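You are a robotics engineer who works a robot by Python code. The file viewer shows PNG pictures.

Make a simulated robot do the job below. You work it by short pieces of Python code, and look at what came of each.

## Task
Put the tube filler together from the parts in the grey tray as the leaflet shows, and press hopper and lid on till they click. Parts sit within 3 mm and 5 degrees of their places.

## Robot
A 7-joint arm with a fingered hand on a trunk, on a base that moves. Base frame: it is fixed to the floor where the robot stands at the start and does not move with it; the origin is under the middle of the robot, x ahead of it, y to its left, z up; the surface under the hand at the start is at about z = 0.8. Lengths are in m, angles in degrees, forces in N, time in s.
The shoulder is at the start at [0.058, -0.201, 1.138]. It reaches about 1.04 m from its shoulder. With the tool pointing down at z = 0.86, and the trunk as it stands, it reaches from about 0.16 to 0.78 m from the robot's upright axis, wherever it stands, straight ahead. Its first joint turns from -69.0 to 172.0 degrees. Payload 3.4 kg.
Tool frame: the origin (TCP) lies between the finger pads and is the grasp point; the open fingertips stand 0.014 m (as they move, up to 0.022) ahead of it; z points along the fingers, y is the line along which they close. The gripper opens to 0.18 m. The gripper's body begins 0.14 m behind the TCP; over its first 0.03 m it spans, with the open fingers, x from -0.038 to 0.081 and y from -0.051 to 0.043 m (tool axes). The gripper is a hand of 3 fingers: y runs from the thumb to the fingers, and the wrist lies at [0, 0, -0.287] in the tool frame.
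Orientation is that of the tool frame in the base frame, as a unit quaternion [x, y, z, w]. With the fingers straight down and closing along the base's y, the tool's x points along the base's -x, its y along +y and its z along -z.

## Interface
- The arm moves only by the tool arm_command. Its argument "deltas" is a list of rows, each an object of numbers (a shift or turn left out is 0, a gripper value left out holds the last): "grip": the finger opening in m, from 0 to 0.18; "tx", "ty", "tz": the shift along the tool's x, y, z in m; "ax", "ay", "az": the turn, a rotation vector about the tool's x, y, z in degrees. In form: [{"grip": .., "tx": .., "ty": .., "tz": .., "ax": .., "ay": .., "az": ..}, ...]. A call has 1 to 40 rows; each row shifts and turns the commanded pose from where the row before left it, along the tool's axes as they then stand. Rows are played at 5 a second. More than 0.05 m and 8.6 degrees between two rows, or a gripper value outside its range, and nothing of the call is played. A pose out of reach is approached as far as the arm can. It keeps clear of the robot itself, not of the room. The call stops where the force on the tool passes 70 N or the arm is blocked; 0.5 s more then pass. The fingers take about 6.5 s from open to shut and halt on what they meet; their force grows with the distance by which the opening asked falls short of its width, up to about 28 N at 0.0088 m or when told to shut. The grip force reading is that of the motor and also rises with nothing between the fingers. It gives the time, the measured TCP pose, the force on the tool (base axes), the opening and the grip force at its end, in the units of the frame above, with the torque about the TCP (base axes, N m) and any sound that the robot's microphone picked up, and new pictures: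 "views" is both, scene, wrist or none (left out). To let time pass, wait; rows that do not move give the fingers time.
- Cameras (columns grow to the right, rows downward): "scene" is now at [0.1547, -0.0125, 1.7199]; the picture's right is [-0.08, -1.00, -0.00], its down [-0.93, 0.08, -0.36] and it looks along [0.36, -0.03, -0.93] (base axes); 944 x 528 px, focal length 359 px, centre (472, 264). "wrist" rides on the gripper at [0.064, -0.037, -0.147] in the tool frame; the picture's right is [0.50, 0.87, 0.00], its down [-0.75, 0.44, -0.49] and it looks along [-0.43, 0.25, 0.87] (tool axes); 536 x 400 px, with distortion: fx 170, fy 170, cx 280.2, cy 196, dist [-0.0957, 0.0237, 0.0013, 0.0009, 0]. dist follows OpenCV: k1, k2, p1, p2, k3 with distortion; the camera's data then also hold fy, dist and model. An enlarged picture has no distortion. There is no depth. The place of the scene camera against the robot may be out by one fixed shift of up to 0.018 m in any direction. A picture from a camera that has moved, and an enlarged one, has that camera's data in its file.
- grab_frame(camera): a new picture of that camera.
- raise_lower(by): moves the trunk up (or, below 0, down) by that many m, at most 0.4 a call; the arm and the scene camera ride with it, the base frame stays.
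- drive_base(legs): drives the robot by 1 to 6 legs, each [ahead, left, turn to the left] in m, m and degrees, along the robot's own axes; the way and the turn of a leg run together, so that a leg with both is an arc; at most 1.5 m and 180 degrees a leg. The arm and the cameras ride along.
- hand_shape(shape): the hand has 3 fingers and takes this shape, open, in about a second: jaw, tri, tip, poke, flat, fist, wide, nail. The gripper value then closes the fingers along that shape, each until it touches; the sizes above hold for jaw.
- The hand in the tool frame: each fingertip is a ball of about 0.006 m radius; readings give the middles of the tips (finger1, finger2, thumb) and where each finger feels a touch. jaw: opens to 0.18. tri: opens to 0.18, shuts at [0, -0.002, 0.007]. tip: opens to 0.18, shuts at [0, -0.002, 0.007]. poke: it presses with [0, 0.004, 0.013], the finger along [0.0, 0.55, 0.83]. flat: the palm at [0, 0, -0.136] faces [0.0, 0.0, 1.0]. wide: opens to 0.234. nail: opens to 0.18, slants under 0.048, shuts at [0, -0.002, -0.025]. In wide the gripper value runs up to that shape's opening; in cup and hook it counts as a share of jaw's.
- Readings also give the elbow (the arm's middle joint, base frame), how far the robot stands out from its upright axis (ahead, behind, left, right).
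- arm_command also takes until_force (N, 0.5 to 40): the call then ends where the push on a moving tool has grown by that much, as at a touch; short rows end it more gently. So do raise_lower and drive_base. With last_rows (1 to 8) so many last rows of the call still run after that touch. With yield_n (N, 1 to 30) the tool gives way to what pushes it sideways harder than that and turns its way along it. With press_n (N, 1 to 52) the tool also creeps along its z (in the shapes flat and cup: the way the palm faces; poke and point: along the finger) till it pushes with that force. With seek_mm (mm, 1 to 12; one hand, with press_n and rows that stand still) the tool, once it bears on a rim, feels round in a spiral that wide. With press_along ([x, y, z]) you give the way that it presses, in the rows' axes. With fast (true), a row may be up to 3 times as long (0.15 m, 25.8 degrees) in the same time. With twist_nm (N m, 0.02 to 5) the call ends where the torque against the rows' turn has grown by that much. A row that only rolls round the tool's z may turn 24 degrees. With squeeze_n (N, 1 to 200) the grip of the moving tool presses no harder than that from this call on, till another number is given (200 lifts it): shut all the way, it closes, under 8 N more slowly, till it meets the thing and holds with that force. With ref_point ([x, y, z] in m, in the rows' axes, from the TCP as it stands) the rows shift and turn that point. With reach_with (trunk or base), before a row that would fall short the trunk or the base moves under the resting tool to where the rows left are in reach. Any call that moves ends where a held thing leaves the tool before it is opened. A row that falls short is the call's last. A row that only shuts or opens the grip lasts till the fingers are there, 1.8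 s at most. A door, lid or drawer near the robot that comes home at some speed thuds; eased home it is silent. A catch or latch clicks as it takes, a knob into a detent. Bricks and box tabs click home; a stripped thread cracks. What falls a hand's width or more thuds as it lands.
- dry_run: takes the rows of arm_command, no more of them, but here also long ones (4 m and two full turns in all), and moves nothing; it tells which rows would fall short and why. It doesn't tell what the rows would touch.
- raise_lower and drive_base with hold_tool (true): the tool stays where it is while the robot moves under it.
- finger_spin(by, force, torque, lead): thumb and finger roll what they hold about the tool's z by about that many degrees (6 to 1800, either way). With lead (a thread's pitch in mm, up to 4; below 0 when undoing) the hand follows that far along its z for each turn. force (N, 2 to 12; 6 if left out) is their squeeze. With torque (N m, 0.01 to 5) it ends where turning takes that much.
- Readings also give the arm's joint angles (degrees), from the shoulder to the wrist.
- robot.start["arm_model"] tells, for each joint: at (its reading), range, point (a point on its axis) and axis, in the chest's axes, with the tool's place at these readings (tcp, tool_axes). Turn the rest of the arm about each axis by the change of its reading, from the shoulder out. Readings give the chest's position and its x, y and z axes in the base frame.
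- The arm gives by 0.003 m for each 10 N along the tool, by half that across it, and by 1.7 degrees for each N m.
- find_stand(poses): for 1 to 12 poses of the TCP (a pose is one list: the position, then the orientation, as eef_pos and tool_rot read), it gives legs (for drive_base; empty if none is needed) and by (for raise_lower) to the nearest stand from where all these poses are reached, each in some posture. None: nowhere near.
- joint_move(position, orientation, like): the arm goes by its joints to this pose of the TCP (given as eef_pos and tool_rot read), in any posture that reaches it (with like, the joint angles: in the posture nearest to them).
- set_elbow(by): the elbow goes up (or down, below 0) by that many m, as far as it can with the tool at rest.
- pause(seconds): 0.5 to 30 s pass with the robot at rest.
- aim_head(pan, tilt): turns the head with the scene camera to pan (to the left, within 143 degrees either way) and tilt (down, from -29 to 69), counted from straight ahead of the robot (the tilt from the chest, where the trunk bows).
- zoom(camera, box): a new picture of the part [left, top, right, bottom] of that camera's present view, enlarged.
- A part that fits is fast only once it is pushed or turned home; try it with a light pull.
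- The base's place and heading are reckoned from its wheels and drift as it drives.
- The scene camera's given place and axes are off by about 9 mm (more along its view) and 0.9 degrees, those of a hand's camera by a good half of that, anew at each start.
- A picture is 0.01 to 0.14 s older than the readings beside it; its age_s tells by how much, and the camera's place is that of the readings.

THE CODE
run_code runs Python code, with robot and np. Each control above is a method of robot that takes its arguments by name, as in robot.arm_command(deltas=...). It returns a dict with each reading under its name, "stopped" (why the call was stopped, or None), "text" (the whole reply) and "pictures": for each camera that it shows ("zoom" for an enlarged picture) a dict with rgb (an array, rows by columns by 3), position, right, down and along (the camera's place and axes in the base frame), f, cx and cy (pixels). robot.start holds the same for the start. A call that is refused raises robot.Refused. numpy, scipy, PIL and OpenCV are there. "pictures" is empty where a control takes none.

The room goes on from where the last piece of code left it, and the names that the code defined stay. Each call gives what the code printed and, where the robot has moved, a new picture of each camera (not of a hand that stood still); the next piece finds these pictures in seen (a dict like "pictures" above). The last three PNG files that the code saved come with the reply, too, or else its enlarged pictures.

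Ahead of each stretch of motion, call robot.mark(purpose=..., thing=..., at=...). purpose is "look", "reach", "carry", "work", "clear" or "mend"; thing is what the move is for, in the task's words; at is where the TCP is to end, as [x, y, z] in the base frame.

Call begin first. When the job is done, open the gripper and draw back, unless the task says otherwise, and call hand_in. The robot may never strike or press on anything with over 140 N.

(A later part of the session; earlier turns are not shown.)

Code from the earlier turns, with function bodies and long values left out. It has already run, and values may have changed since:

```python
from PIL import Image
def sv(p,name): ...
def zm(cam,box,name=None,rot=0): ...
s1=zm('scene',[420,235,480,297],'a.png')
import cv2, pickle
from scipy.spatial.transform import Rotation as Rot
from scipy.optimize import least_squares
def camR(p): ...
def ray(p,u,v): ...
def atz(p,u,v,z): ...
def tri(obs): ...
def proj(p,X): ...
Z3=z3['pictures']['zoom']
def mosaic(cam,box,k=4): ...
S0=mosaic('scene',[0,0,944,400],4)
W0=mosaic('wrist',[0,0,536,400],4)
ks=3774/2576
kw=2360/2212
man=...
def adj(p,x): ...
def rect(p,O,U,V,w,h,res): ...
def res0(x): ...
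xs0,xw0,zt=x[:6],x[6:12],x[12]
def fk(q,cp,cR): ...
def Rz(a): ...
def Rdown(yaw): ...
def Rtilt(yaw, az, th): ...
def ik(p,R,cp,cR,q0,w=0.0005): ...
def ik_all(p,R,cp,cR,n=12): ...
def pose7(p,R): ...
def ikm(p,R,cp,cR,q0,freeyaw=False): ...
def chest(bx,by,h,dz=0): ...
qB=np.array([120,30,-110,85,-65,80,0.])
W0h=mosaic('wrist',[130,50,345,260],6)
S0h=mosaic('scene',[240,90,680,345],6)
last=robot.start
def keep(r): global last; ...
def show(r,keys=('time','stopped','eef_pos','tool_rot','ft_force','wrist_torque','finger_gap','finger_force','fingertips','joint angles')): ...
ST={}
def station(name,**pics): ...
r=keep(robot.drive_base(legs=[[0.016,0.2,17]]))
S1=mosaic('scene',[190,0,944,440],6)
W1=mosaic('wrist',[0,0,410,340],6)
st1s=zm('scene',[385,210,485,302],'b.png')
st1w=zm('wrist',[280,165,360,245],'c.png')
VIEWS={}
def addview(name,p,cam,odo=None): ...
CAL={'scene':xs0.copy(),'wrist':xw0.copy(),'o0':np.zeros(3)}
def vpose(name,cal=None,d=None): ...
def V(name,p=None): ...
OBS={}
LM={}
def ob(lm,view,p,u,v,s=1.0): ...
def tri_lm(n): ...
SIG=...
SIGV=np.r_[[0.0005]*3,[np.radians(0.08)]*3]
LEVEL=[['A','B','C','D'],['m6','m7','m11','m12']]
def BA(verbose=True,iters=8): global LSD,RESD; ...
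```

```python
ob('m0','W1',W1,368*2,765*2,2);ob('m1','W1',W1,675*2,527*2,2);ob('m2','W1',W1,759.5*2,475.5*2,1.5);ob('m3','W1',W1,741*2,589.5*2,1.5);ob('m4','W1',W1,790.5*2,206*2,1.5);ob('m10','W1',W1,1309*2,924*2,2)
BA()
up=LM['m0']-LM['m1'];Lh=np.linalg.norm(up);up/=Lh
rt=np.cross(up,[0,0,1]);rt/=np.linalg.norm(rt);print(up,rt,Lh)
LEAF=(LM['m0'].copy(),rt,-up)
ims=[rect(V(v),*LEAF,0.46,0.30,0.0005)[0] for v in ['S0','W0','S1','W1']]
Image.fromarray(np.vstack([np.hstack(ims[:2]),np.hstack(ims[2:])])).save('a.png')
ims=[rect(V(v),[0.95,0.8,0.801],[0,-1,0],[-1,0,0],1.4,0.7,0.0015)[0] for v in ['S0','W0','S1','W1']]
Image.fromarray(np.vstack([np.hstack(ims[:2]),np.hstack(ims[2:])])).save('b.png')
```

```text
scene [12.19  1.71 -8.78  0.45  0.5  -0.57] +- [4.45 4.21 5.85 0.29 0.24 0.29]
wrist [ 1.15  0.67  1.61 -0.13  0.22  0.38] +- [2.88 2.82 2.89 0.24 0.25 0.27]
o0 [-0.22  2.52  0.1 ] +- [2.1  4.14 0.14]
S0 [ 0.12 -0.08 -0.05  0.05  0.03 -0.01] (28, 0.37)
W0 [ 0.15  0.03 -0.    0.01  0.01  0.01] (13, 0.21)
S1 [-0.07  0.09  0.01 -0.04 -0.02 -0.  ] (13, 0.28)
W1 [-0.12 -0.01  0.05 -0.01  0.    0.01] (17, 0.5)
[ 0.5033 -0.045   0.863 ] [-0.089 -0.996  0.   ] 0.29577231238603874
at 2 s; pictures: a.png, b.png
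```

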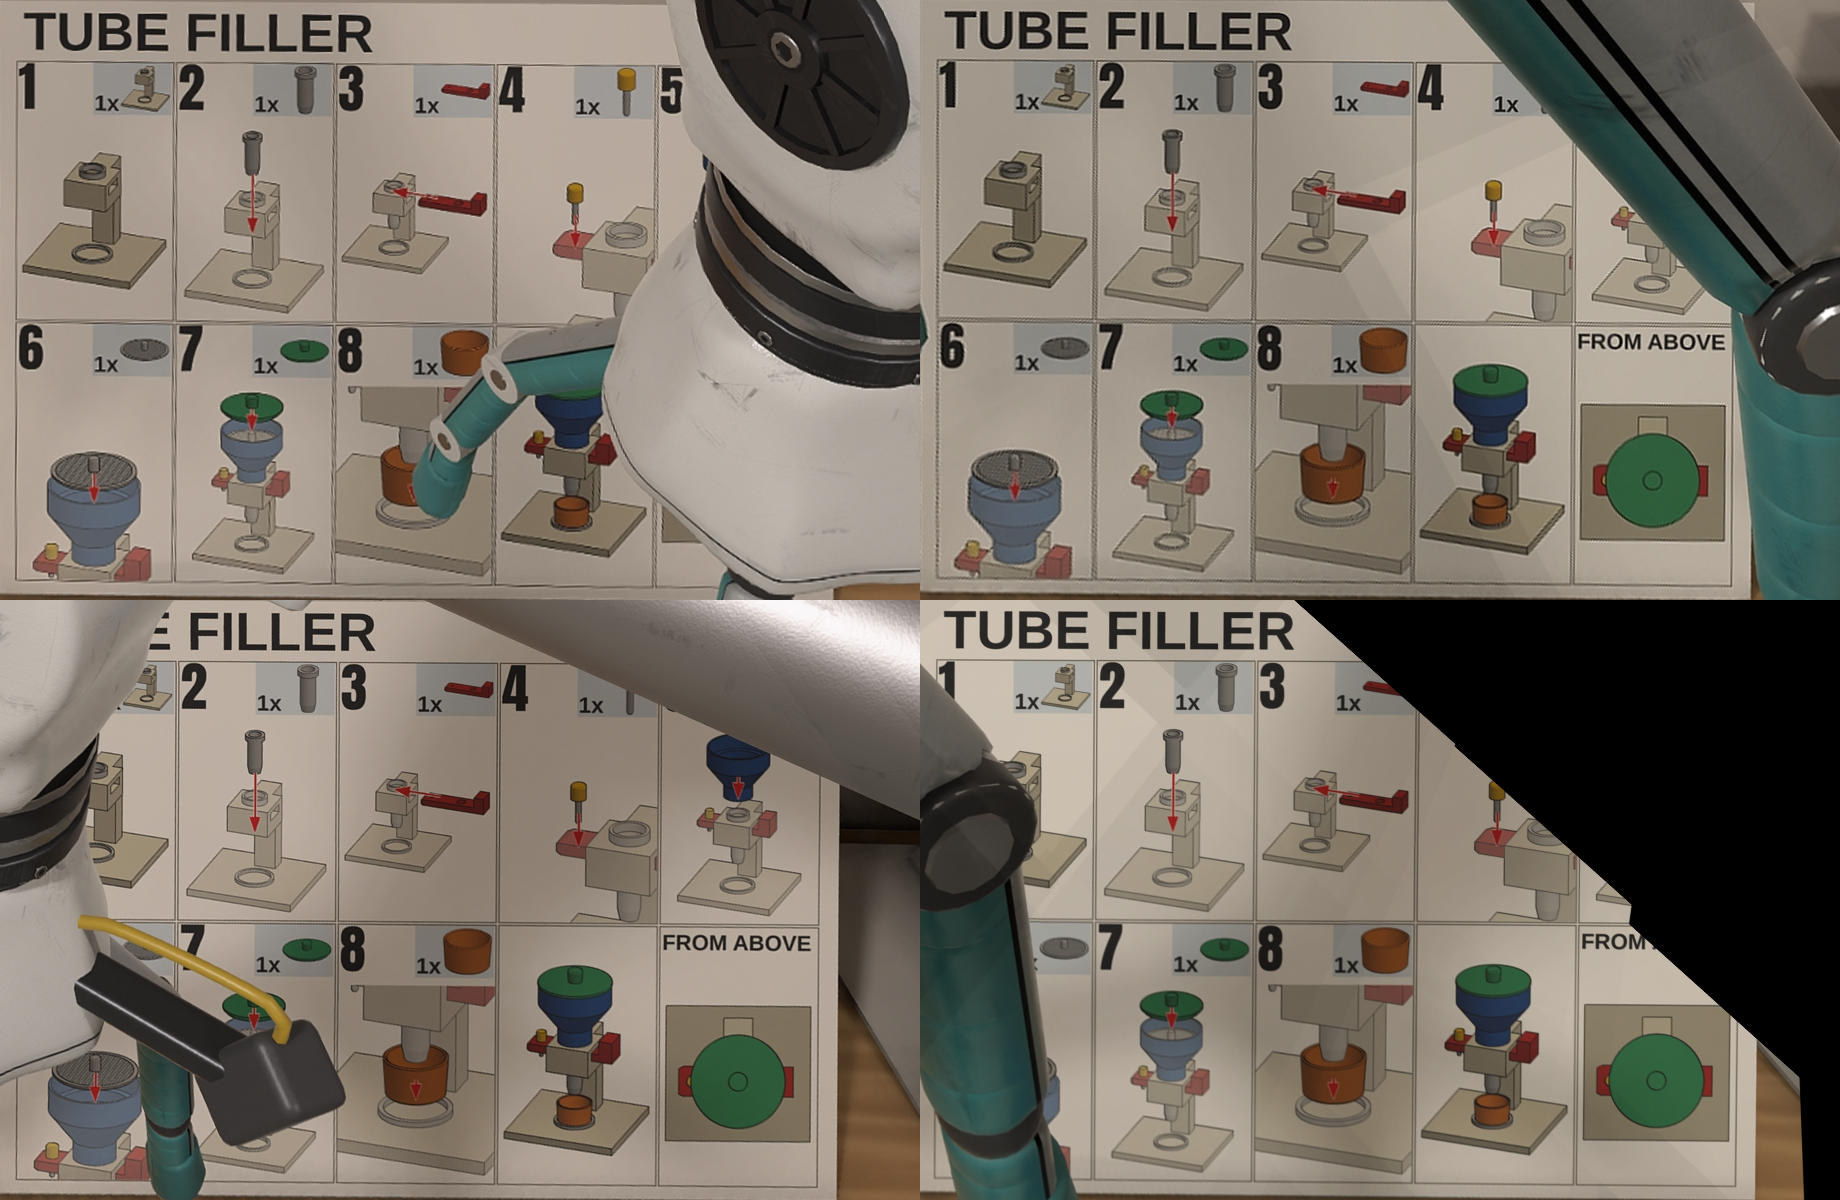

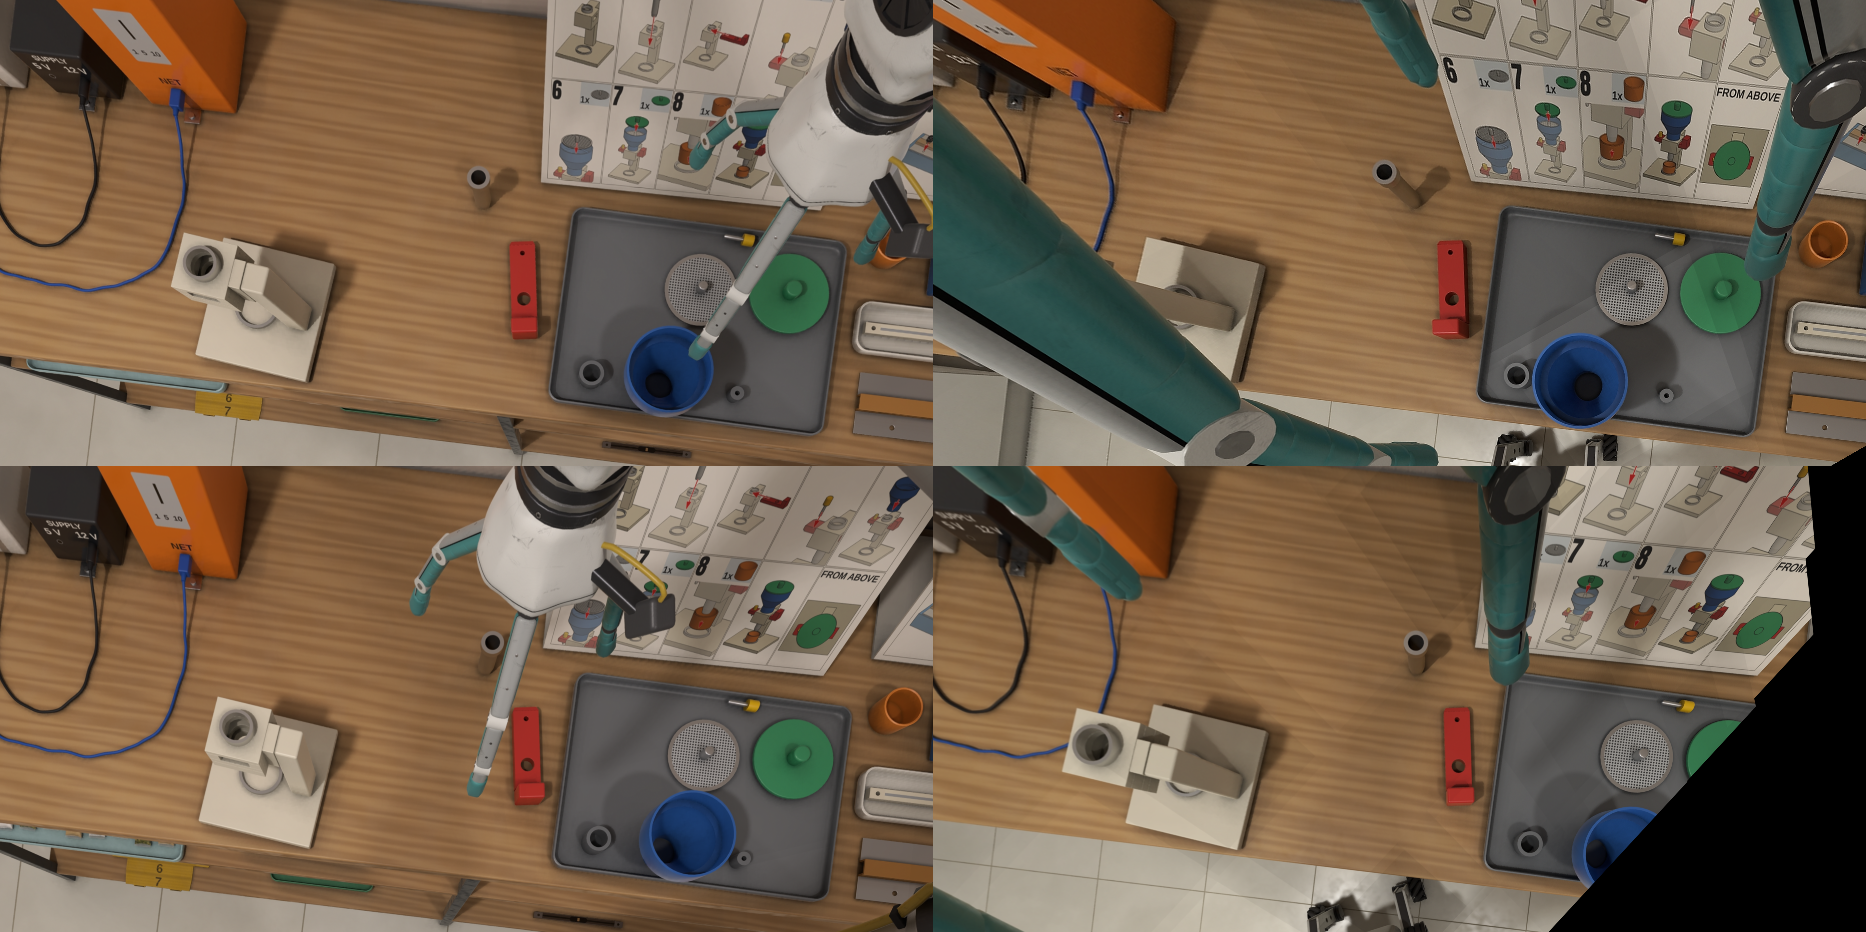

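```python
TPL={}
def gray(im): return cv2.cvtColor(im,cv2.COLOR_RGB2GRAY).astype(np.float32)
def hp(g,s=6): 
    g=np.log(g+12);return cv2.GaussianBlur(g,(0,0),1.0)-cv2.GaussianBlur(g,(0,0),s)
def patch(p,X,U,W,n,res):
    return rect(p,np.array(X)-(np.array(U)+np.array(W))*n*res/2,U,W,(n+.01)*res,(n+.01)*res,res)[0]
def newlm(name,view,X,U,W,res,n=56):
    p=V(view);t=hp(gray(patch(p,X,U,W,n+24,res)))[12:-12,12:-12]
    TPL[name]=dict(t=t,U=np.array(U,float),W=np.array(W,float),res=res,n=n,ref=view);LM[name]=np.array(X,float)
    ob(name,view,p,*proj(p,X)[0],0.6)
def track(view,search=20,thr=0.75,names=None):
    p=V(view);H,Wd=p['rgb'].shape[:2];k=0
    for name,T in TPL.items():
        if T['ref']==view or (names and not name.startswith(names)): continue
        OBS.pop((name,view),None)
        X=LM[name]
        if (X-p['position'])@p['along']<0.03: continue
        u,v=proj(p,X)[0]
        if not(10<u<Wd-10 and 10<v<H-10): continue
        g=hp(gray(patch(p,X,T['U'],T['W'],T['n']+2*search+24,T['res'])))[12:-12,12:-12]
        c=cv2.matchTemplate(g,T['t'],cv2.TM_CCOEFF_NORMED);j,i=np.unravel_index(c.argmax(),c.shape)
        if c[j,i]<thr or min(i,j)<2 or max(i,j)>2*search-2: continue
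        yy,xx=np.mgrid[-1:2,-1:2];A=np.c_[xx.ravel()**2,yy.ravel()**2,(xx*yy).ravel(),xx.ravel(),yy.ravel(),np.ones(9)]
        q=np.linalg.lstsq(A,c[j-1:j+2,i-1:i+2].ravel(),rcond=None)[0];Hh=np.array([[2*q[0],q[2]],[q[2],2*q[1]]])
        if np.linalg.eigvalsh(Hh).max()>-0.02: continue
        dx=-np.linalg.solve(Hh,q[3:5])
        Y=X+T['U']*(i+dx[0]-search)*T['res']+T['W']*(j+dx[1]-search)*T['res']
        pxres=np.linalg.norm(proj(p,Y+T['U']*T['res'])[0]-proj(p,Y)[0])
        ob(name,view,p,*proj(p,Y)[0],max(0.6,0.5*pxres));k+=1
    return k
im,X=rect(V('W0'),*LEAF,0.41,0.295,0.0005)
pts=cv2.goodFeaturesToTrack(cv2.GaussianBlur(gray(im),(0,0),1.2),90,0.02,45,blockSize=15)[:,0]
for i,(u,v) in enumerate(pts):
    if u>490+v*0.85 or u<20 or v<15 or v>570: continue
    newlm(f'leaf{i}','W0',X[int(v),int(u)],LEAF[1],LEAF[2],0.0004)
print([track(v) for v in VIEWS]);BA()
ims=[rect(V(v),[0.9,1.6,0.0],[0,-1,0],[-1,0,0],2.8,1.5,0.003)[0] for v in ['S0','W0','S1','W1']]
Image.fromarray(np.vstack([np.hstack(ims[:2]),np.hstack(ims[2:])])).save('b.png')
```

```text
[55, 0, 55, 58]
scene [13.44  2.16 -8.32  0.46  0.39 -0.57] +- [3.83 3.34 5.75 0.21 0.15 0.28]
wrist [ 1.22  0.84  1.62 -0.07  0.31  0.45] +- [2.86 2.8  2.89 0.18 0.21 0.27]
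o0 [-0.85  1.94  0.14] +- [1.93 4.04 0.09]
S0 [ 0.27 -0.2   0.04  0.06  0.03  0.  ] (83, 0.2)
W0 [ 0.35  0.04 -0.09 -0.    0.01 -0.  ] (87, 0.12)
S1 [-0.22  0.21 -0.07 -0.05 -0.02 -0.01] (68, 0.18)
W1 [-0.32 -0.02  0.14 -0.    0.    0.02] (75, 0.16)
at 2 s; pictures: b.png
```

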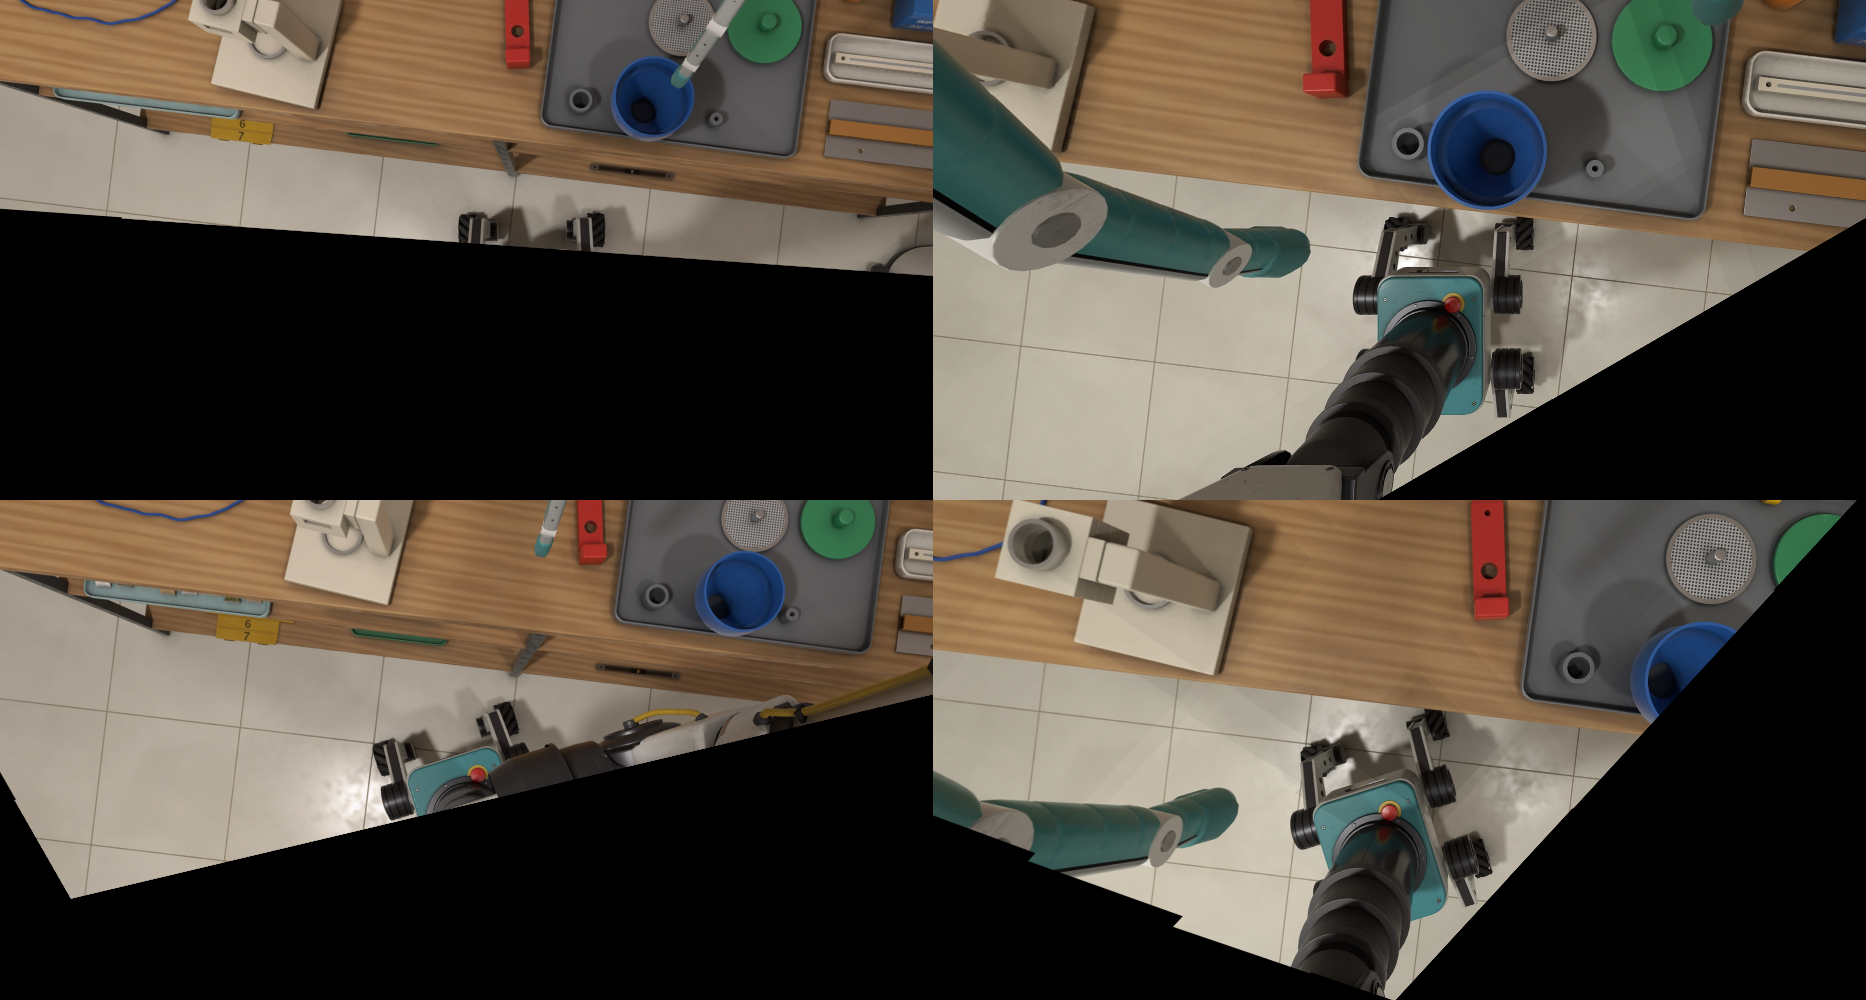

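```python
for i,(v,uv) in enumerate([('S1',(106,212)),('S1',(240,227)),('S1',(91,346)),('S1',(225,361)),('W0',(644,274)),('W0',(510,259)),('W0',(356,378)),('W0',(777,290))]):
    newlm(f'floor{i}',v,[0.9-uv[1]*0.003,1.6-uv[0]*0.003,0],[0,-1,0],[-1,0,0],0.0015,n=48)
print([track(v,names='floor',thr=0.6) for v in VIEWS]);BA()
zt=LM['m6'][2]-0.002;print(zt)
k=0
for x_ in np.arange(0.42,0.92,0.06):
    for y_ in np.arange(0.07,0.75,0.07):
        if x_<0.64 and 0.22<y_<0.56: continue
        if 0.58<x_<0.73 and y_<0.13: continue
        if y_>0.45 and x_>0.5: continue
        if x_<0.39+0.11*y_: continue
        newlm(f'wood{k}','W1',[x_,y_,zt],[0,-1,0],[-1,0,0],0.0007,n=72);k+=1
print(k,[track(v,names='wood',thr=0.6,search=10) for v in VIEWS]);BA()
for l in LM:
    if l in LSD and not l.startswith('leaf'): print(l,LM[l],LSD[l])
```

```text
[0, 1, 0, 4]
scene [ 11.5    3.2  -11.22   0.54   0.41  -0.57] +- [3.06 3.25 3.69 0.2  0.15 0.28]
wrist [ 0.7   0.66  2.23 -0.12  0.29  0.42] +- [2.79 2.79 2.7  0.16 0.19 0.26]
o0 [-1.47  0.22  0.1 ] +- [1.85 1.62 0.08]
S0 [ 0.38 -0.21 -0.05  0.06  0.03 -0.  ] (83, 0.23)
W0 [ 0.42  0.01  0.11  0.   -0.03 -0.01] (90, 0.11)
S1 [-0.34  0.23  0.01 -0.05 -0.03 -0.01] (71, 0.16)
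W1 [-0.4   0.01 -0.04 -0.01  0.04  0.03] (79, 0.17)
0.799485174256602
42 [1, 2, 1, 0]
scene [ 11.68   3.06 -11.28   0.52   0.4   -0.57] +- [3.06 3.24 3.68 0.19 0.14 0.28]
wrist [ 0.72  0.65  2.27 -0.11  0.3   0.43] +- [2.79 2.79 2.7  0.16 0.19 0.26]
o0 [-1.49  0.03  0.11] +- [1.84 1.59 0.08]
S0 [ 0.42 -0.24 -0.06  0.06  0.03 -0.  ] (84, 0.23)
W0 [ 0.47  0.01  0.11  0.   -0.03 -0.01] (92, 0.11)
S1 [-0.38  0.25  0.01 -0.05 -0.02 -0.01] (72, 0.17)
W1 [-0.45  0.01 -0.05 -0.01  0.05  0.03] (81, 0.18)
m0 [ 0.8227 -0.0266  1.0651] [0.0036 0.0039 0.0032]
m1 [ 0.6724 -0.013   0.8081] [0.0037 0.0035 0.0037]
m2 [0.5647 0.0156 0.8125] [0.0035 0.0032 0.0032]
m3 [0.6449 0.0742 0.867 ] [0.0035 0.0034 0.0033]
m4 [ 0.3821 -0.0869  0.8294] [0.0035 0.003  0.0028]
m5 [ 0.3545 -0.3003  0.8224] [0.0039 0.0033 0.0056]
m6 [ 0.3071 -0.5389  0.8016] [0.0047 0.0039 0.0042]
m7 [ 0.3538 -0.6761  0.8015] [0.0052 0.0045 0.0042]
m8 [ 0.4526 -0.5039  0.8151] [0.0057 0.0076 0.0136]
m9 [ 0.4294 -0.7176  0.8091] [0.0055 0.0065 0.0066]
m10 [0.4596 1.1244 0.799 ] [0.0064 0.0056 0.0032]
m11 [ 0.3902 -0.4911  0.8015] [0.0045 0.0038 0.0042]
m12 [ 0.2996 -0.4805  0.8015] [0.0045 0.0037 0.0042]
A [0.5242 0.434  0.9561] [0.0037 0.0034 0.0026]
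B [0.5084 0.3665 0.9561] [0.0035 0.0033 0.0026]
C [0.4403 0.3827 0.9561] [0.0035 0.0032 0.0025]
D [0.4569 0.45   0.9561] [0.0037 0.0033 0.0025]
Cb [0.4404 0.3823 0.9127] [0.0036 0.0033 0.0029]
sl1 [0.454  0.4361 0.9466] [0.0038 0.0035 0.0038]
sl2 [0.4416 0.3962 0.9541] [0.0037 0.0034 0.0037]
sl3 [0.4428 0.3969 0.9388] [0.0037 0.0034 0.0038]
sl4 [0.4547 0.4366 0.9326] [0.0039 0.0035 0.0038]
col [0.4829 0.4079 0.9681] [0.0036 0.0034 0.0029]
pD [0.4136 0.5008 0.8141] [0.0041 0.0035 0.0031]
pC [0.3739 0.3363 0.8139] [0.0037 0.0032 0.0032]
pB [0.5483 0.2955 0.8115] [0.0038 0.0034 0.0038]
Bb [0.5094 0.3689 0.907 ] [0.004  0.0042 0.0051]
pA [0.5881 0.4616 0.8102] [0.0047 0.0049 0.0062]
floor0 [ 0.2641  1.2856 -0.0004] [0.0082 0.0054 0.0018]
floor1 [ 0.219   0.8828 -0.0003] [0.0068 0.0045 0.0018]
floor2 [-0.1385  1.33    0.0005] [0.0087 0.0061 0.0018]
floor4 [ 0.0791 -0.335   0.0004] [0.0059 0.0038 0.0019]
floor6 [-0.2313  0.5283 -0.0001] [0.0066 0.0049 0.0019]
wood29 [0.7784 0.4185 0.8012] [0.0039 0.004  0.003 ]
wood41 [0.8946 0.4164 0.8047] [0.0045 0.0047 0.0038]
at 2 s; pictures: none, as the robot has not moved
```

```python
for l in [l for l in TPL if l.startswith('wood')]:
    TPL.pop(l);LM.pop(l)
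    for v in VIEWS: OBS.pop((l,v),None)
def chestnow(): return np.array(last['chest position']),np.array(last['chest axes']).T
cp,cR=chestnow()
for n,p in [('noz',[0.645,0.074,0.96]),('stand',[0.483,0.408,1.0]),('slide',[0.44,0.01,0.83]),('slidein',[0.33,0.44,0.96])]:
    for yaw in [-90,-43,17,90]:
        q,e,m,pts=ikm(np.array(p),Rdown(yaw),cp,cR,qB+[0,0,0,0,0,0,40-yaw]);print(n,yaw,np.round(q),round(e,4),round(m),pts[3])
f1=zm('scene',[520,150,670,300],'a.png')
f2=zm('scene',[520,165,590,210],'b.png')
f3=zm('wrist',[355,115,455,205],'c.png')
```

```text
noz -90 [ 108.   20. -147.    2.  -37.  114.  172.] 0.1149 0 [0.4853 0.0255 1.1787]
noz -43 [ 137.   50. -135.   83.  -64.   81.  172.] 0.0001 0 [ 0.3938 -0.1769  1.2885]
noz 17 [ 125.   55. -115.   83.  -75.   90.  115.] 0.0 25 [ 0.4054 -0.1905  1.2383]
noz 90 [ 125.   55. -115.   83.  -75.   90.   42.] 0.0 25 [ 0.4054 -0.1905  1.2383]
stand -90 [ 133.   25. -147.   91.   -5.   45.  172.] 0.0801 0 [ 0.4365 -0.0196  1.3243]
stand -43 [ 146.    5. -147.   82.  -20.   67.  172.] 0.0247 0 [0.3687 0.0939 1.4079]
stand 17 [ 131.   15. -117.   83.  -55.   79.  148.] 0.0 24 [0.4314 0.0572 1.3357]
stand 90 [ 126.   16. -110.   83.  -61.   83.   78.] 0.0 32 [0.4449 0.0533 1.3118]
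slide -90 [-14. 147. -32. 131. -19.  17. 172.] 0.0268 0 [ 0.3025 -0.1459  1.4195]
slide -43 [-16. 147. -15. 128. -52.  29. 169.] 0.0002 0 [ 0.3122 -0.1356  1.4185]
slide 17 [ 106.   83. -103.  125.  -91.   86.  132.] 0.0 19 [ 0.2889 -0.3123  1.1424]
slide 90 [ 106.   83. -103.  125.  -91.   86.   59.] 0.0 19 [ 0.2889 -0.3122  1.1425]
slidein -90 [ 170.  -17. -147.  137.   63.   11.  172.] 0.0697 0 [0.1911 0.1872 1.4767]
slidein -43 [ 170.  -17. -147.  115.   12.   39.  172.] 0.033 0 [0.1908 0.188  1.4764]
slidein 17 [ 147.    0. -128.  102.  -37.   57.  157.] 0.0 15 [0.3452 0.1255 1.42  ]
slidein 90 [ 125.    8. -103.   99.  -64.   78.  102.] 0.0 31 [0.4391 0.105  1.3072]
3.52 times; it has an f, cx and cy of its own
11.73 times; it has an f, cx and cy of its own
4.00 times; it has an f, cx and cy of its own
at 2 s; pictures: a.png, b.png, c.png
```

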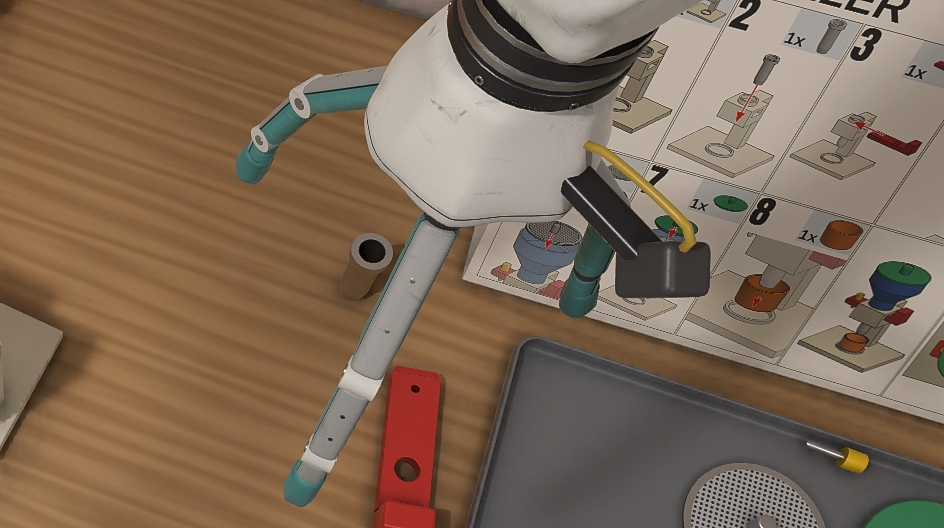

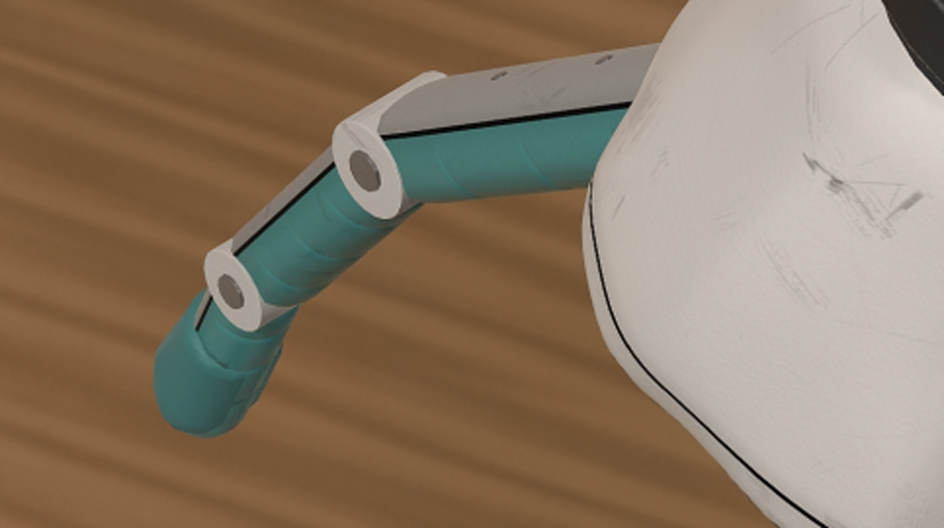

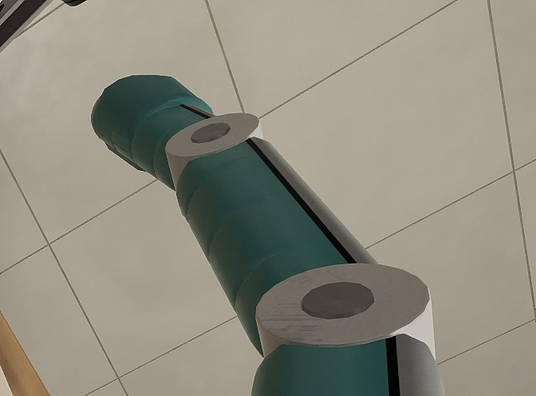

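```python
qn=np.array(last['joint angles'])
for p in ([0.6,0.08,1.08],):
    q,e,m,pts=ikm(np.array(p),Rdown(90),cp,cR,qB);print(np.round(q),pts[3])
    for s in np.linspace(0,1,9):
        P,Q,pp=fk(qn+(q-qn)*s,cp,cR);print(round(s,2),P,Q[:,2],pp[3])
def Rnow(r=None):
    r=r or last;return Rot.from_quat(r['tool_rot']).as_matrix()
def rows_between(p0,R0,p1,R1,n):
    rows=[];dR=Rot.from_matrix(R0.T@R1).as_rotvec()/n;R=R0
    for i in range(n):
        t=R.T@(np.array(p1)-p0)/n;a=np.degrees(dR)
        rows.append(dict(tx=t[0],ty=t[1],tz=t[2],ax=a[0],ay=a[1],az=a[2]));R=R@Rot.from_rotvec(dR).as_matrix()
    return rows
p0=np.array(last['eef_pos'])
rows=rows_between(p0,Rnow(),[0.645,0.074,0.87],Rdown(90),10)+rows_between(np.array([0.645,0.074,0.87]),Rdown(90),[0.6,0.15,1.06],Rdown(90),5)+rows_between(np.array([0.6,0.15,1.06]),Rdown(90),[0.483,0.408,1.05],Rdown(90),7)
print(robot.dry_run(deltas=rows)['text'])
```

```text
[ 141.   52. -121.   84.  -65.   98.   44.] [ 0.3754 -0.1905  1.3035]
0.0 [0.4179 0.1217 1.1942] [ 0.0013 -0.0033 -1.    ] [ 0.1897 -0.1555  1.4674]
0.12 [0.4468 0.0114 1.2192] [ 0.0989  0.1881 -0.9772] [ 0.136  -0.2461  1.4103]
0.25 [ 0.4607 -0.0681  1.1951] [ 0.1394  0.374  -0.9169] [ 0.1157 -0.3114  1.3264]
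0.38 [ 0.4798 -0.0943  1.1423] [ 0.1115  0.5292 -0.8412] [ 0.135  -0.3458  1.2393]
0.5 [ 0.5066 -0.0676  1.0896] [ 0.0225  0.6189 -0.7852] [ 0.1881 -0.3493  1.1729]
0.62 [ 0.5325 -0.009   1.055 ] [-0.09    0.6124 -0.7854] [ 0.2591 -0.3271  1.145 ]
0.75 [0.5526 0.0515 1.0412] [-0.1623  0.4967 -0.8526] [ 0.3267 -0.2873  1.1625]
0.88 [0.5726 0.0866 1.0468] [-0.1357  0.2826 -0.9496] [ 0.3705 -0.2391  1.2202]
1.0 [0.6  0.08 1.08] [ 0.0001  0.     -1.    ] [ 0.3754 -0.1905  1.3035]
would fall short: row 19, 20, 21, 22 (row 19: joint 2 at its end (1 is at the shoulder); short by 0.017 m and 0.0 degrees; another posture of the arm reaches the last pose; with reach_with the robot looks for a place from which the rows are in reach)
fingertips at the last pose, as now bent (base frame): [[0.434, 0.326, 1.044], [0.434, 0.492, 1.043], [0.578, 0.409, 1.044]]
at 2 s; pictures: scene, wrist
```

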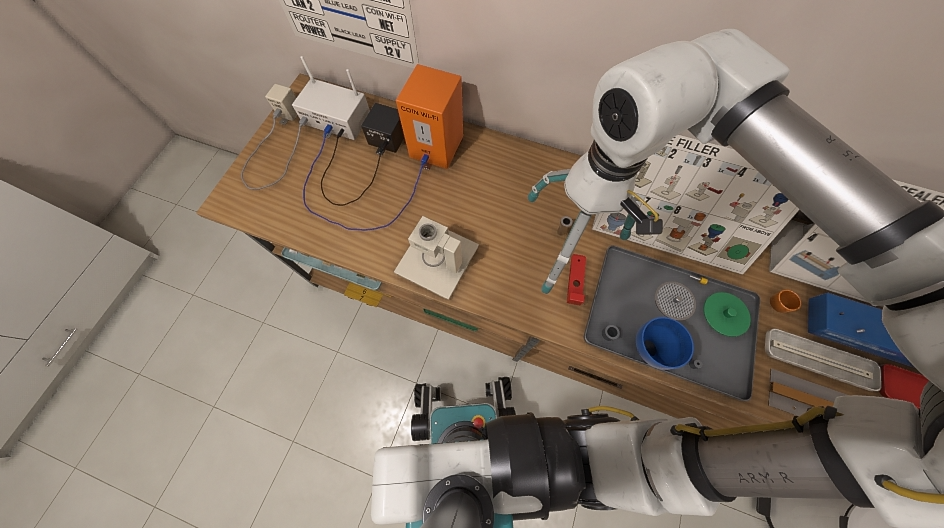

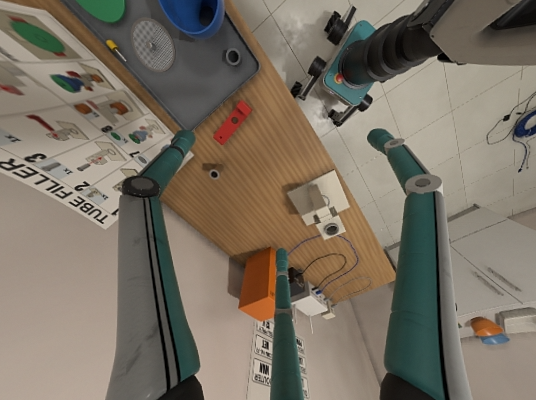

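```python
p=[0.615,0.08,1.05]
q,e,m,pts=ikm(np.array(p),Rdown(90),cp,cR,qB);print(np.round(q))
robot.mark(purpose='reach',thing='nozzle',at=[0.645,0.074,0.86])
try:
    r=keep(robot.joint_move(position=p,orientation=pose7(p,Rdown(90))[3:],like=[float(a) for a in q]));show(r)
except robot.Refused as ex: print('refused',ex)
```

```text
[ 137.   53. -119.   84.  -68.   96.   44.]
time: 8.5
eef_pos: [0.6151, 0.0804, 1.0497]
tool_rot: [0.707, -0.707, -0.001, -0.003]
ft_force: [0.1, 0.3, -0.7]
wrist_torque: [-0.03, -0.01, 0.0]
finger_gap: 0.18
finger_force: 0.1
shape: jaw
fingertips: [[0.0832, 0.0479, 0.0063], [-0.0824, 0.0475, 0.0069], [-0.0004, -0.096, 0.0072]]
joint angles: [136.0, 53.2, -116.9, 84.8, -68.7, 97.0, 45.0]
elbow: [0.3841, -0.1909, 1.2837]
trunk travel left (down, up): [-0.246, 0.296]
robot x, y, heading: [-0.0161, 0.1943, 17.2]
stands out: [0.666, 0.281, 0.265, 0.578]
chest position: [0.0266, 0.2057, 1.14]
chest axes: [[0.9452, 0.299, -0.1315], [-0.301, 0.9536, 0.005], [0.1269, 0.0348, 0.9913]]
head pan, tilt: [-4.6, 68.8]
at 8 s; pictures: scene, wrist
```

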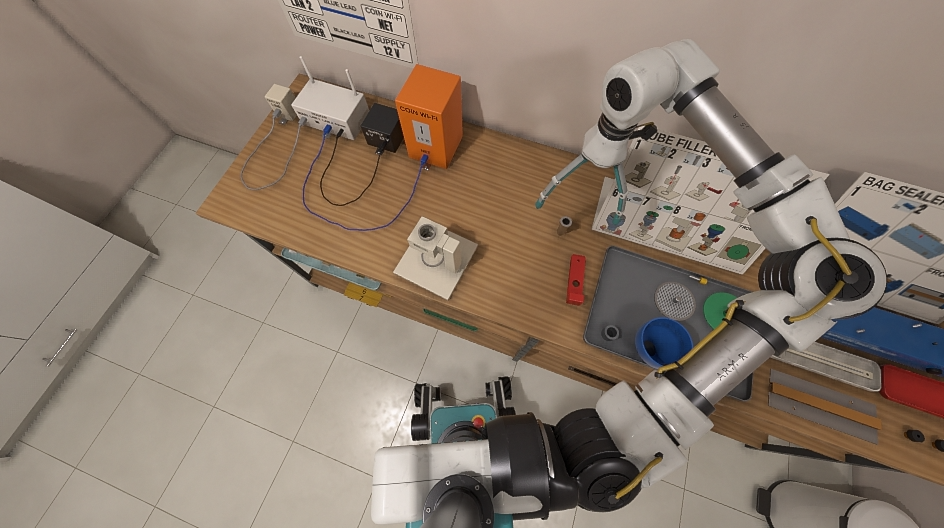

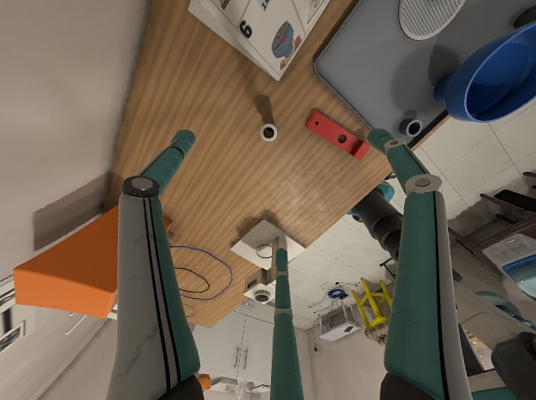

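```python
W2=mosaic('wrist',[170,0,536,330],6);S2=mosaic('scene',[190,60,944,460],6)
station('s2',S=S2,W=W2);addview('W2',W2,'wrist');addview('S2',S2,'scene')
print(track('S2',thr=0.65),track('W2',thr=0.65))
from scipy.ndimage import map_coordinates, gaussian_filter1d
def samp(p,uv):
    im=p['rgb'];return np.stack([map_coordinates(im[...,c],[uv[...,1]-.5,uv[...,0]-.5],order=1,mode='nearest',output=np.float32) for c in range(3)],-1)
def fitcirc(p,c,r,w=0.002,sign=0,arc=(0,360),n=72,U=(1,0,0),Wv=(0,1,0),fixr=False,its=3):
    c=np.array(c,float);U=np.array(U,float);Wv=np.array(Wv,float)
    a=np.radians(np.linspace(*arc,n,endpoint=False));D=np.outer(np.cos(a),U)+np.outer(np.sin(a),Wv)
    for it in range(its):
        rr=r+np.linspace(-w,w,61);X=c+D[:,None,:]*rr[None,:,None]
        I=samp(p,proj(p,X.reshape(-1,3)).reshape(n,61,2))
        px=np.linalg.norm(c-p['position'])/p['f']
        G=gaussian_filter1d(I,max(1,0.6*px/(rr[1]-rr[0])),axis=1,order=1)
        S=np.linalg.norm(G,axis=2) if sign==0 else sign*G.sum(2)
        k=S[:,2:-2].argmax(1)+2;s=S[np.arange(n),k];rho=rr[k]
        xy=np.c_[np.cos(a),np.sin(a)]*rho[:,None];wt=np.clip(s/np.median(s),0,1)
        f=lambda q:(np.hypot(xy[:,0]-q[0],xy[:,1]-q[1])-(r if fixr else q[2]))*wt
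        o=least_squares(f,[0,0,r],loss='cauchy',f_scale=max(px*0.5,w/8));c=c+U*o.x[0]+Wv*o.x[1];r=r if fixr else o.x[2];w=max(w*0.6,2.5*px)
    return c,r,np.median(np.abs(o.fun))
def circ(c,r,n=60,U=(1,0,0),Wv=(0,1,0)):
    a=np.linspace(0,2*np.pi,n);return np.array(c)+r*(np.outer(np.cos(a),U)+np.outer(np.sin(a),Wv))
def look(p,X,size,N=500,up=(0,0,1)):
    # a virtual camera turned toward X that shows 'size' metres across
    o=np.array(p['position']);a=np.array(X)-o;d=np.linalg.norm(a);a/=d
    r=np.cross(a,up);r/=np.linalg.norm(r);dn=np.cross(a,r)
    im,_=rect(p,np.array(X)-(r+dn)*size/2,r,dn,size*1.0001,size*1.0001,size/N)
    return dict(rgb=im,position=o,right=r,down=dn,along=a,f=N*d/size,cx=N/2,cy=N/2)
def draw(p,curves,col=(0,255,0),dots=True):
    im=np.ascontiguousarray(p['rgb']).copy()
    for C in curves:
        uv=(proj(p,C)-.5)
        if dots:
            for u,v in uv:
                if abs(u)<1e4 and abs(v)<1e4: cv2.circle(im,(int(u*16),int(v*16)),10,col,-1,cv2.LINE_AA,4)
        else: cv2.polylines(im,[(uv*16).astype(np.int32)],False,col,1,cv2.LINE_AA,4)
    return im
def grid(ims,nc,name):
    h=max(i.shape[0] for i in ims);w=max(i.shape[1] for i in ims);G=np.zeros((h*((len(ims)+nc-1)//nc),w*nc,3),np.uint8)
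    for k,i in enumerate(ims): G[k//nc*h:k//nc*h+i.shape[0],k%nc*w:k%nc*w+i.shape[1]]=i
    Image.fromarray(G).save(name)
BA()
grid([draw(look(V(v),LM[l],s,300),[circ(LM[l],r,24)]) for l,s,r in [('m3',0.05,0.0085),('m2',0.04,0.003),('m4',0.05,0.012),('col',0.11,0.019)] for v in VIEWS],6,'a.png')
```

```text
69 5
scene [ 13.66   3.47 -11.33   0.45   0.42  -0.47] +- [2.21 2.24 3.55 0.13 0.12 0.25]
wrist [-0.66 -1.43  1.32 -0.06  0.28  0.52] +- [1.39 1.5  2.54 0.12 0.15 0.24]
o0 [-1.17  0.04  0.1 ] +- [1.82 1.41 0.08]
S0 [ 0.4  -0.27 -0.02  0.07  0.06 -0.02] (83, 0.24)
W0 [ 0.47 -0.02  0.08  0.01 -0.04 -0.01] (90, 0.14)
S1 [-0.24  0.22 -0.   -0.03 -0.02 -0.  ] (71, 0.19)
W1 [-0.42 -0.04 -0.01 -0.02  0.05  0.04] (79, 0.19)
W2 [-0.07  0.02 -0.04  0.01  0.   -0.  ] (5, 0.13)
S2 [-0.11  0.06 -0.02 -0.04 -0.03  0.01] (69, 0.15)
at 8 s; pictures: a.png
```

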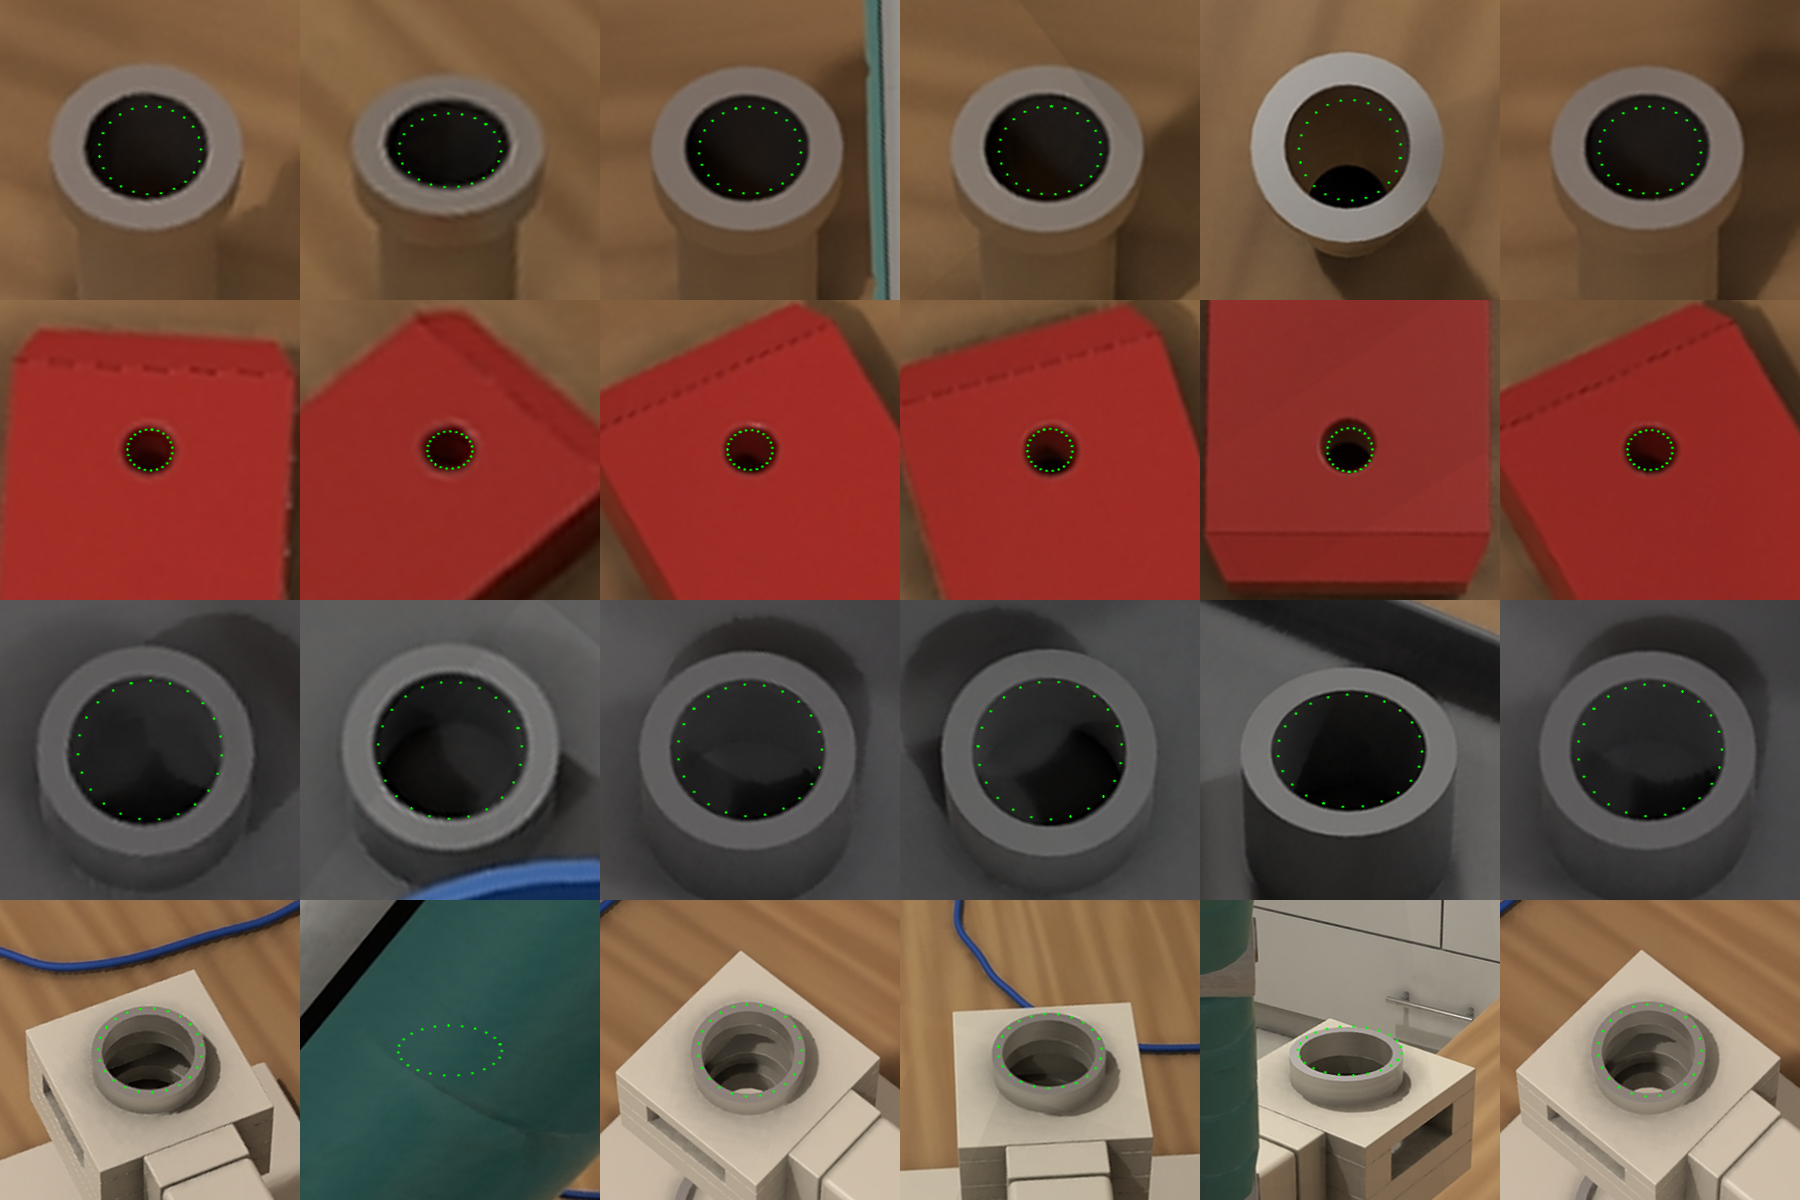

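```python
def edge_search(p,X,T,w,sign=0):
    uv=proj(p,X);t=proj(p,X+T*1e-4)-uv;t/=np.linalg.norm(t,axis=1)[:,None];nr=np.c_[-t[:,1],t[:,0]]
    ss=np.arange(-w-2,w+2.01,0.2)
    I=sum(samp(p,uv[:,None,:]+nr[:,None,:]*ss[None,:,None]+t[:,None,:]*k) for k in (-1,0,1))/3
    G=gaussian_filter1d(I,3.5,axis=1,order=1)*5;S=np.linalg.norm(G,axis=2) if sign==0 else sign*G.sum(2)
    k=S[:,10:-10].argmax(1)+10
    return uv,nr,ss[k],S[np.arange(len(k)),k]
def fitcorner(p,X,dirs,L=0.012,w=0.002):
    px=np.linalg.norm(X-p['position'])/p['f'];q=dict(p)
    P=np.vstack([X+np.outer(np.linspace(0.15,1,10)*(l if l else L),d) for d,l in dirs]);T=np.vstack([np.tile(d,(10,1)) for d,l in dirs])
    for ww in (max(3,w/px),max(2,0.4*w/px)):
        uv,nr,off,s=edge_search(q,P,T,ww)
        o=least_squares(lambda z:nr@z-off,[0,0],loss='cauchy',f_scale=0.7);q['cx']+=o.x[0];q['cy']+=o.x[1]
    return proj(q,X)[0],np.percentile(np.abs(o.fun),75),np.percentile(s,20)
CIR={'m3':0.010,'m2':0.0035,'m4':0.0125,'big':0.010}
LM['big']=atz(V('S0',s1),446,295,LM['m2'][2])
def obcirc(l,v,**k):
    p=V(v);c,r,e=fitcirc(p,LM[l],CIR[l],**k);ob(l,v,p,*proj(p,c)[0],0.5);print(l,v,np.round((c-LM[l])*1000,1),round(r*1000,2),round(e*1000,2))
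for v in VIEWS:
    for l in CIR: obcirc(l,v)
BA()
```

```text
m3 S0 [0.6 0.7 0. ] 10.27 0.05
m2 S0 [-0.   0.2  0. ] 3.41 0.06
m4 S0 [0.2 0.8 0. ] 12.85 0.04
big S0 [-0.3 -0.   0. ] 9.96 0.05
m3 W0 [0.8 1.3 0. ] 10.31 0.08
m2 W0 [-0.   0.3  0. ] 3.42 0.07
m4 W0 [0.4 0.7 0. ] 12.9 0.05
big W0 [-0.3  0.   0. ] 9.9 0.07
m3 S1 [0.5 0.4 0. ] 10.35 0.04
m2 S1 [-0.  -0.1  0. ] 3.53 0.04
m4 S1 [0.3 0.2 0. ] 12.91 0.03
big S1 [-0.2 -0.3  0. ] 10.02 0.04
m3 W1 [0.5 0.5 0. ] 10.4 0.01
m2 W1 [-0.1 -0.1  0. ] 3.53 0.04
m4 W1 [0.1 0.3 0. ] 12.88 0.04
big W1 [-0.3 -0.4  0. ] 10.02 0.04
m3 W2 [-0.5  0.5  0. ] 10.45 0.02
m2 W2 [-0.7 -0.3  0. ] 3.65 0.03
m4 W2 [ 0.  -0.2  0. ] 12.9 0.03
big W2 [-0.8 -0.6  0. ] 10.13 0.03
m3 S2 [0.7 0.3 0. ] 10.38 0.04
m2 S2 [-0.  -0.1  0. ] 3.51 0.04
m4 S2 [0.4 0.2 0. ] 12.9 0.03
big S2 [-0.2 -0.4  0. ] 10.03 0.04
scene [ 14.05   3.01 -11.48   0.42   0.41  -0.47] +- [2.15 1.83 3.4  0.11 0.12 0.25]
wrist [-1.03 -1.48  1.21 -0.04  0.29  0.56] +- [1.31 1.33 2.49 0.09 0.15 0.24]
o0 [-1.07 -0.29  0.12] +- [1.8  1.31 0.07]
S0 [ 0.42 -0.34  0.04  0.07  0.06 -0.01] (84, 0.22)
W0 [ 0.53 -0.08  0.06  0.01 -0.04 -0.03] (91, 0.13)
S1 [-0.23  0.23 -0.02 -0.03 -0.02 -0.01] (75, 0.19)
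W1 [-0.48 -0.01  0.05 -0.02  0.07  0.01] (80, 0.2)
W2 [-0.08  0.04 -0.07  0.01 -0.02  0.05] (9, 0.19)
S2 [-0.13  0.12 -0.06 -0.03 -0.03  0.01] (73, 0.15)
at 8 s; pictures: none, as the robot has not moved
```

```python
Lk=look(V('W2'),LM['col']-[0,0,0.02],0.12,900);Lk2=look(V('S2'),LM['col']-[0,0,0.02],0.12,900)
grid([Lk['rgb'],Lk2['rgb']],2,'a.png')
```

```text
at 8 s; pictures: a.png
```

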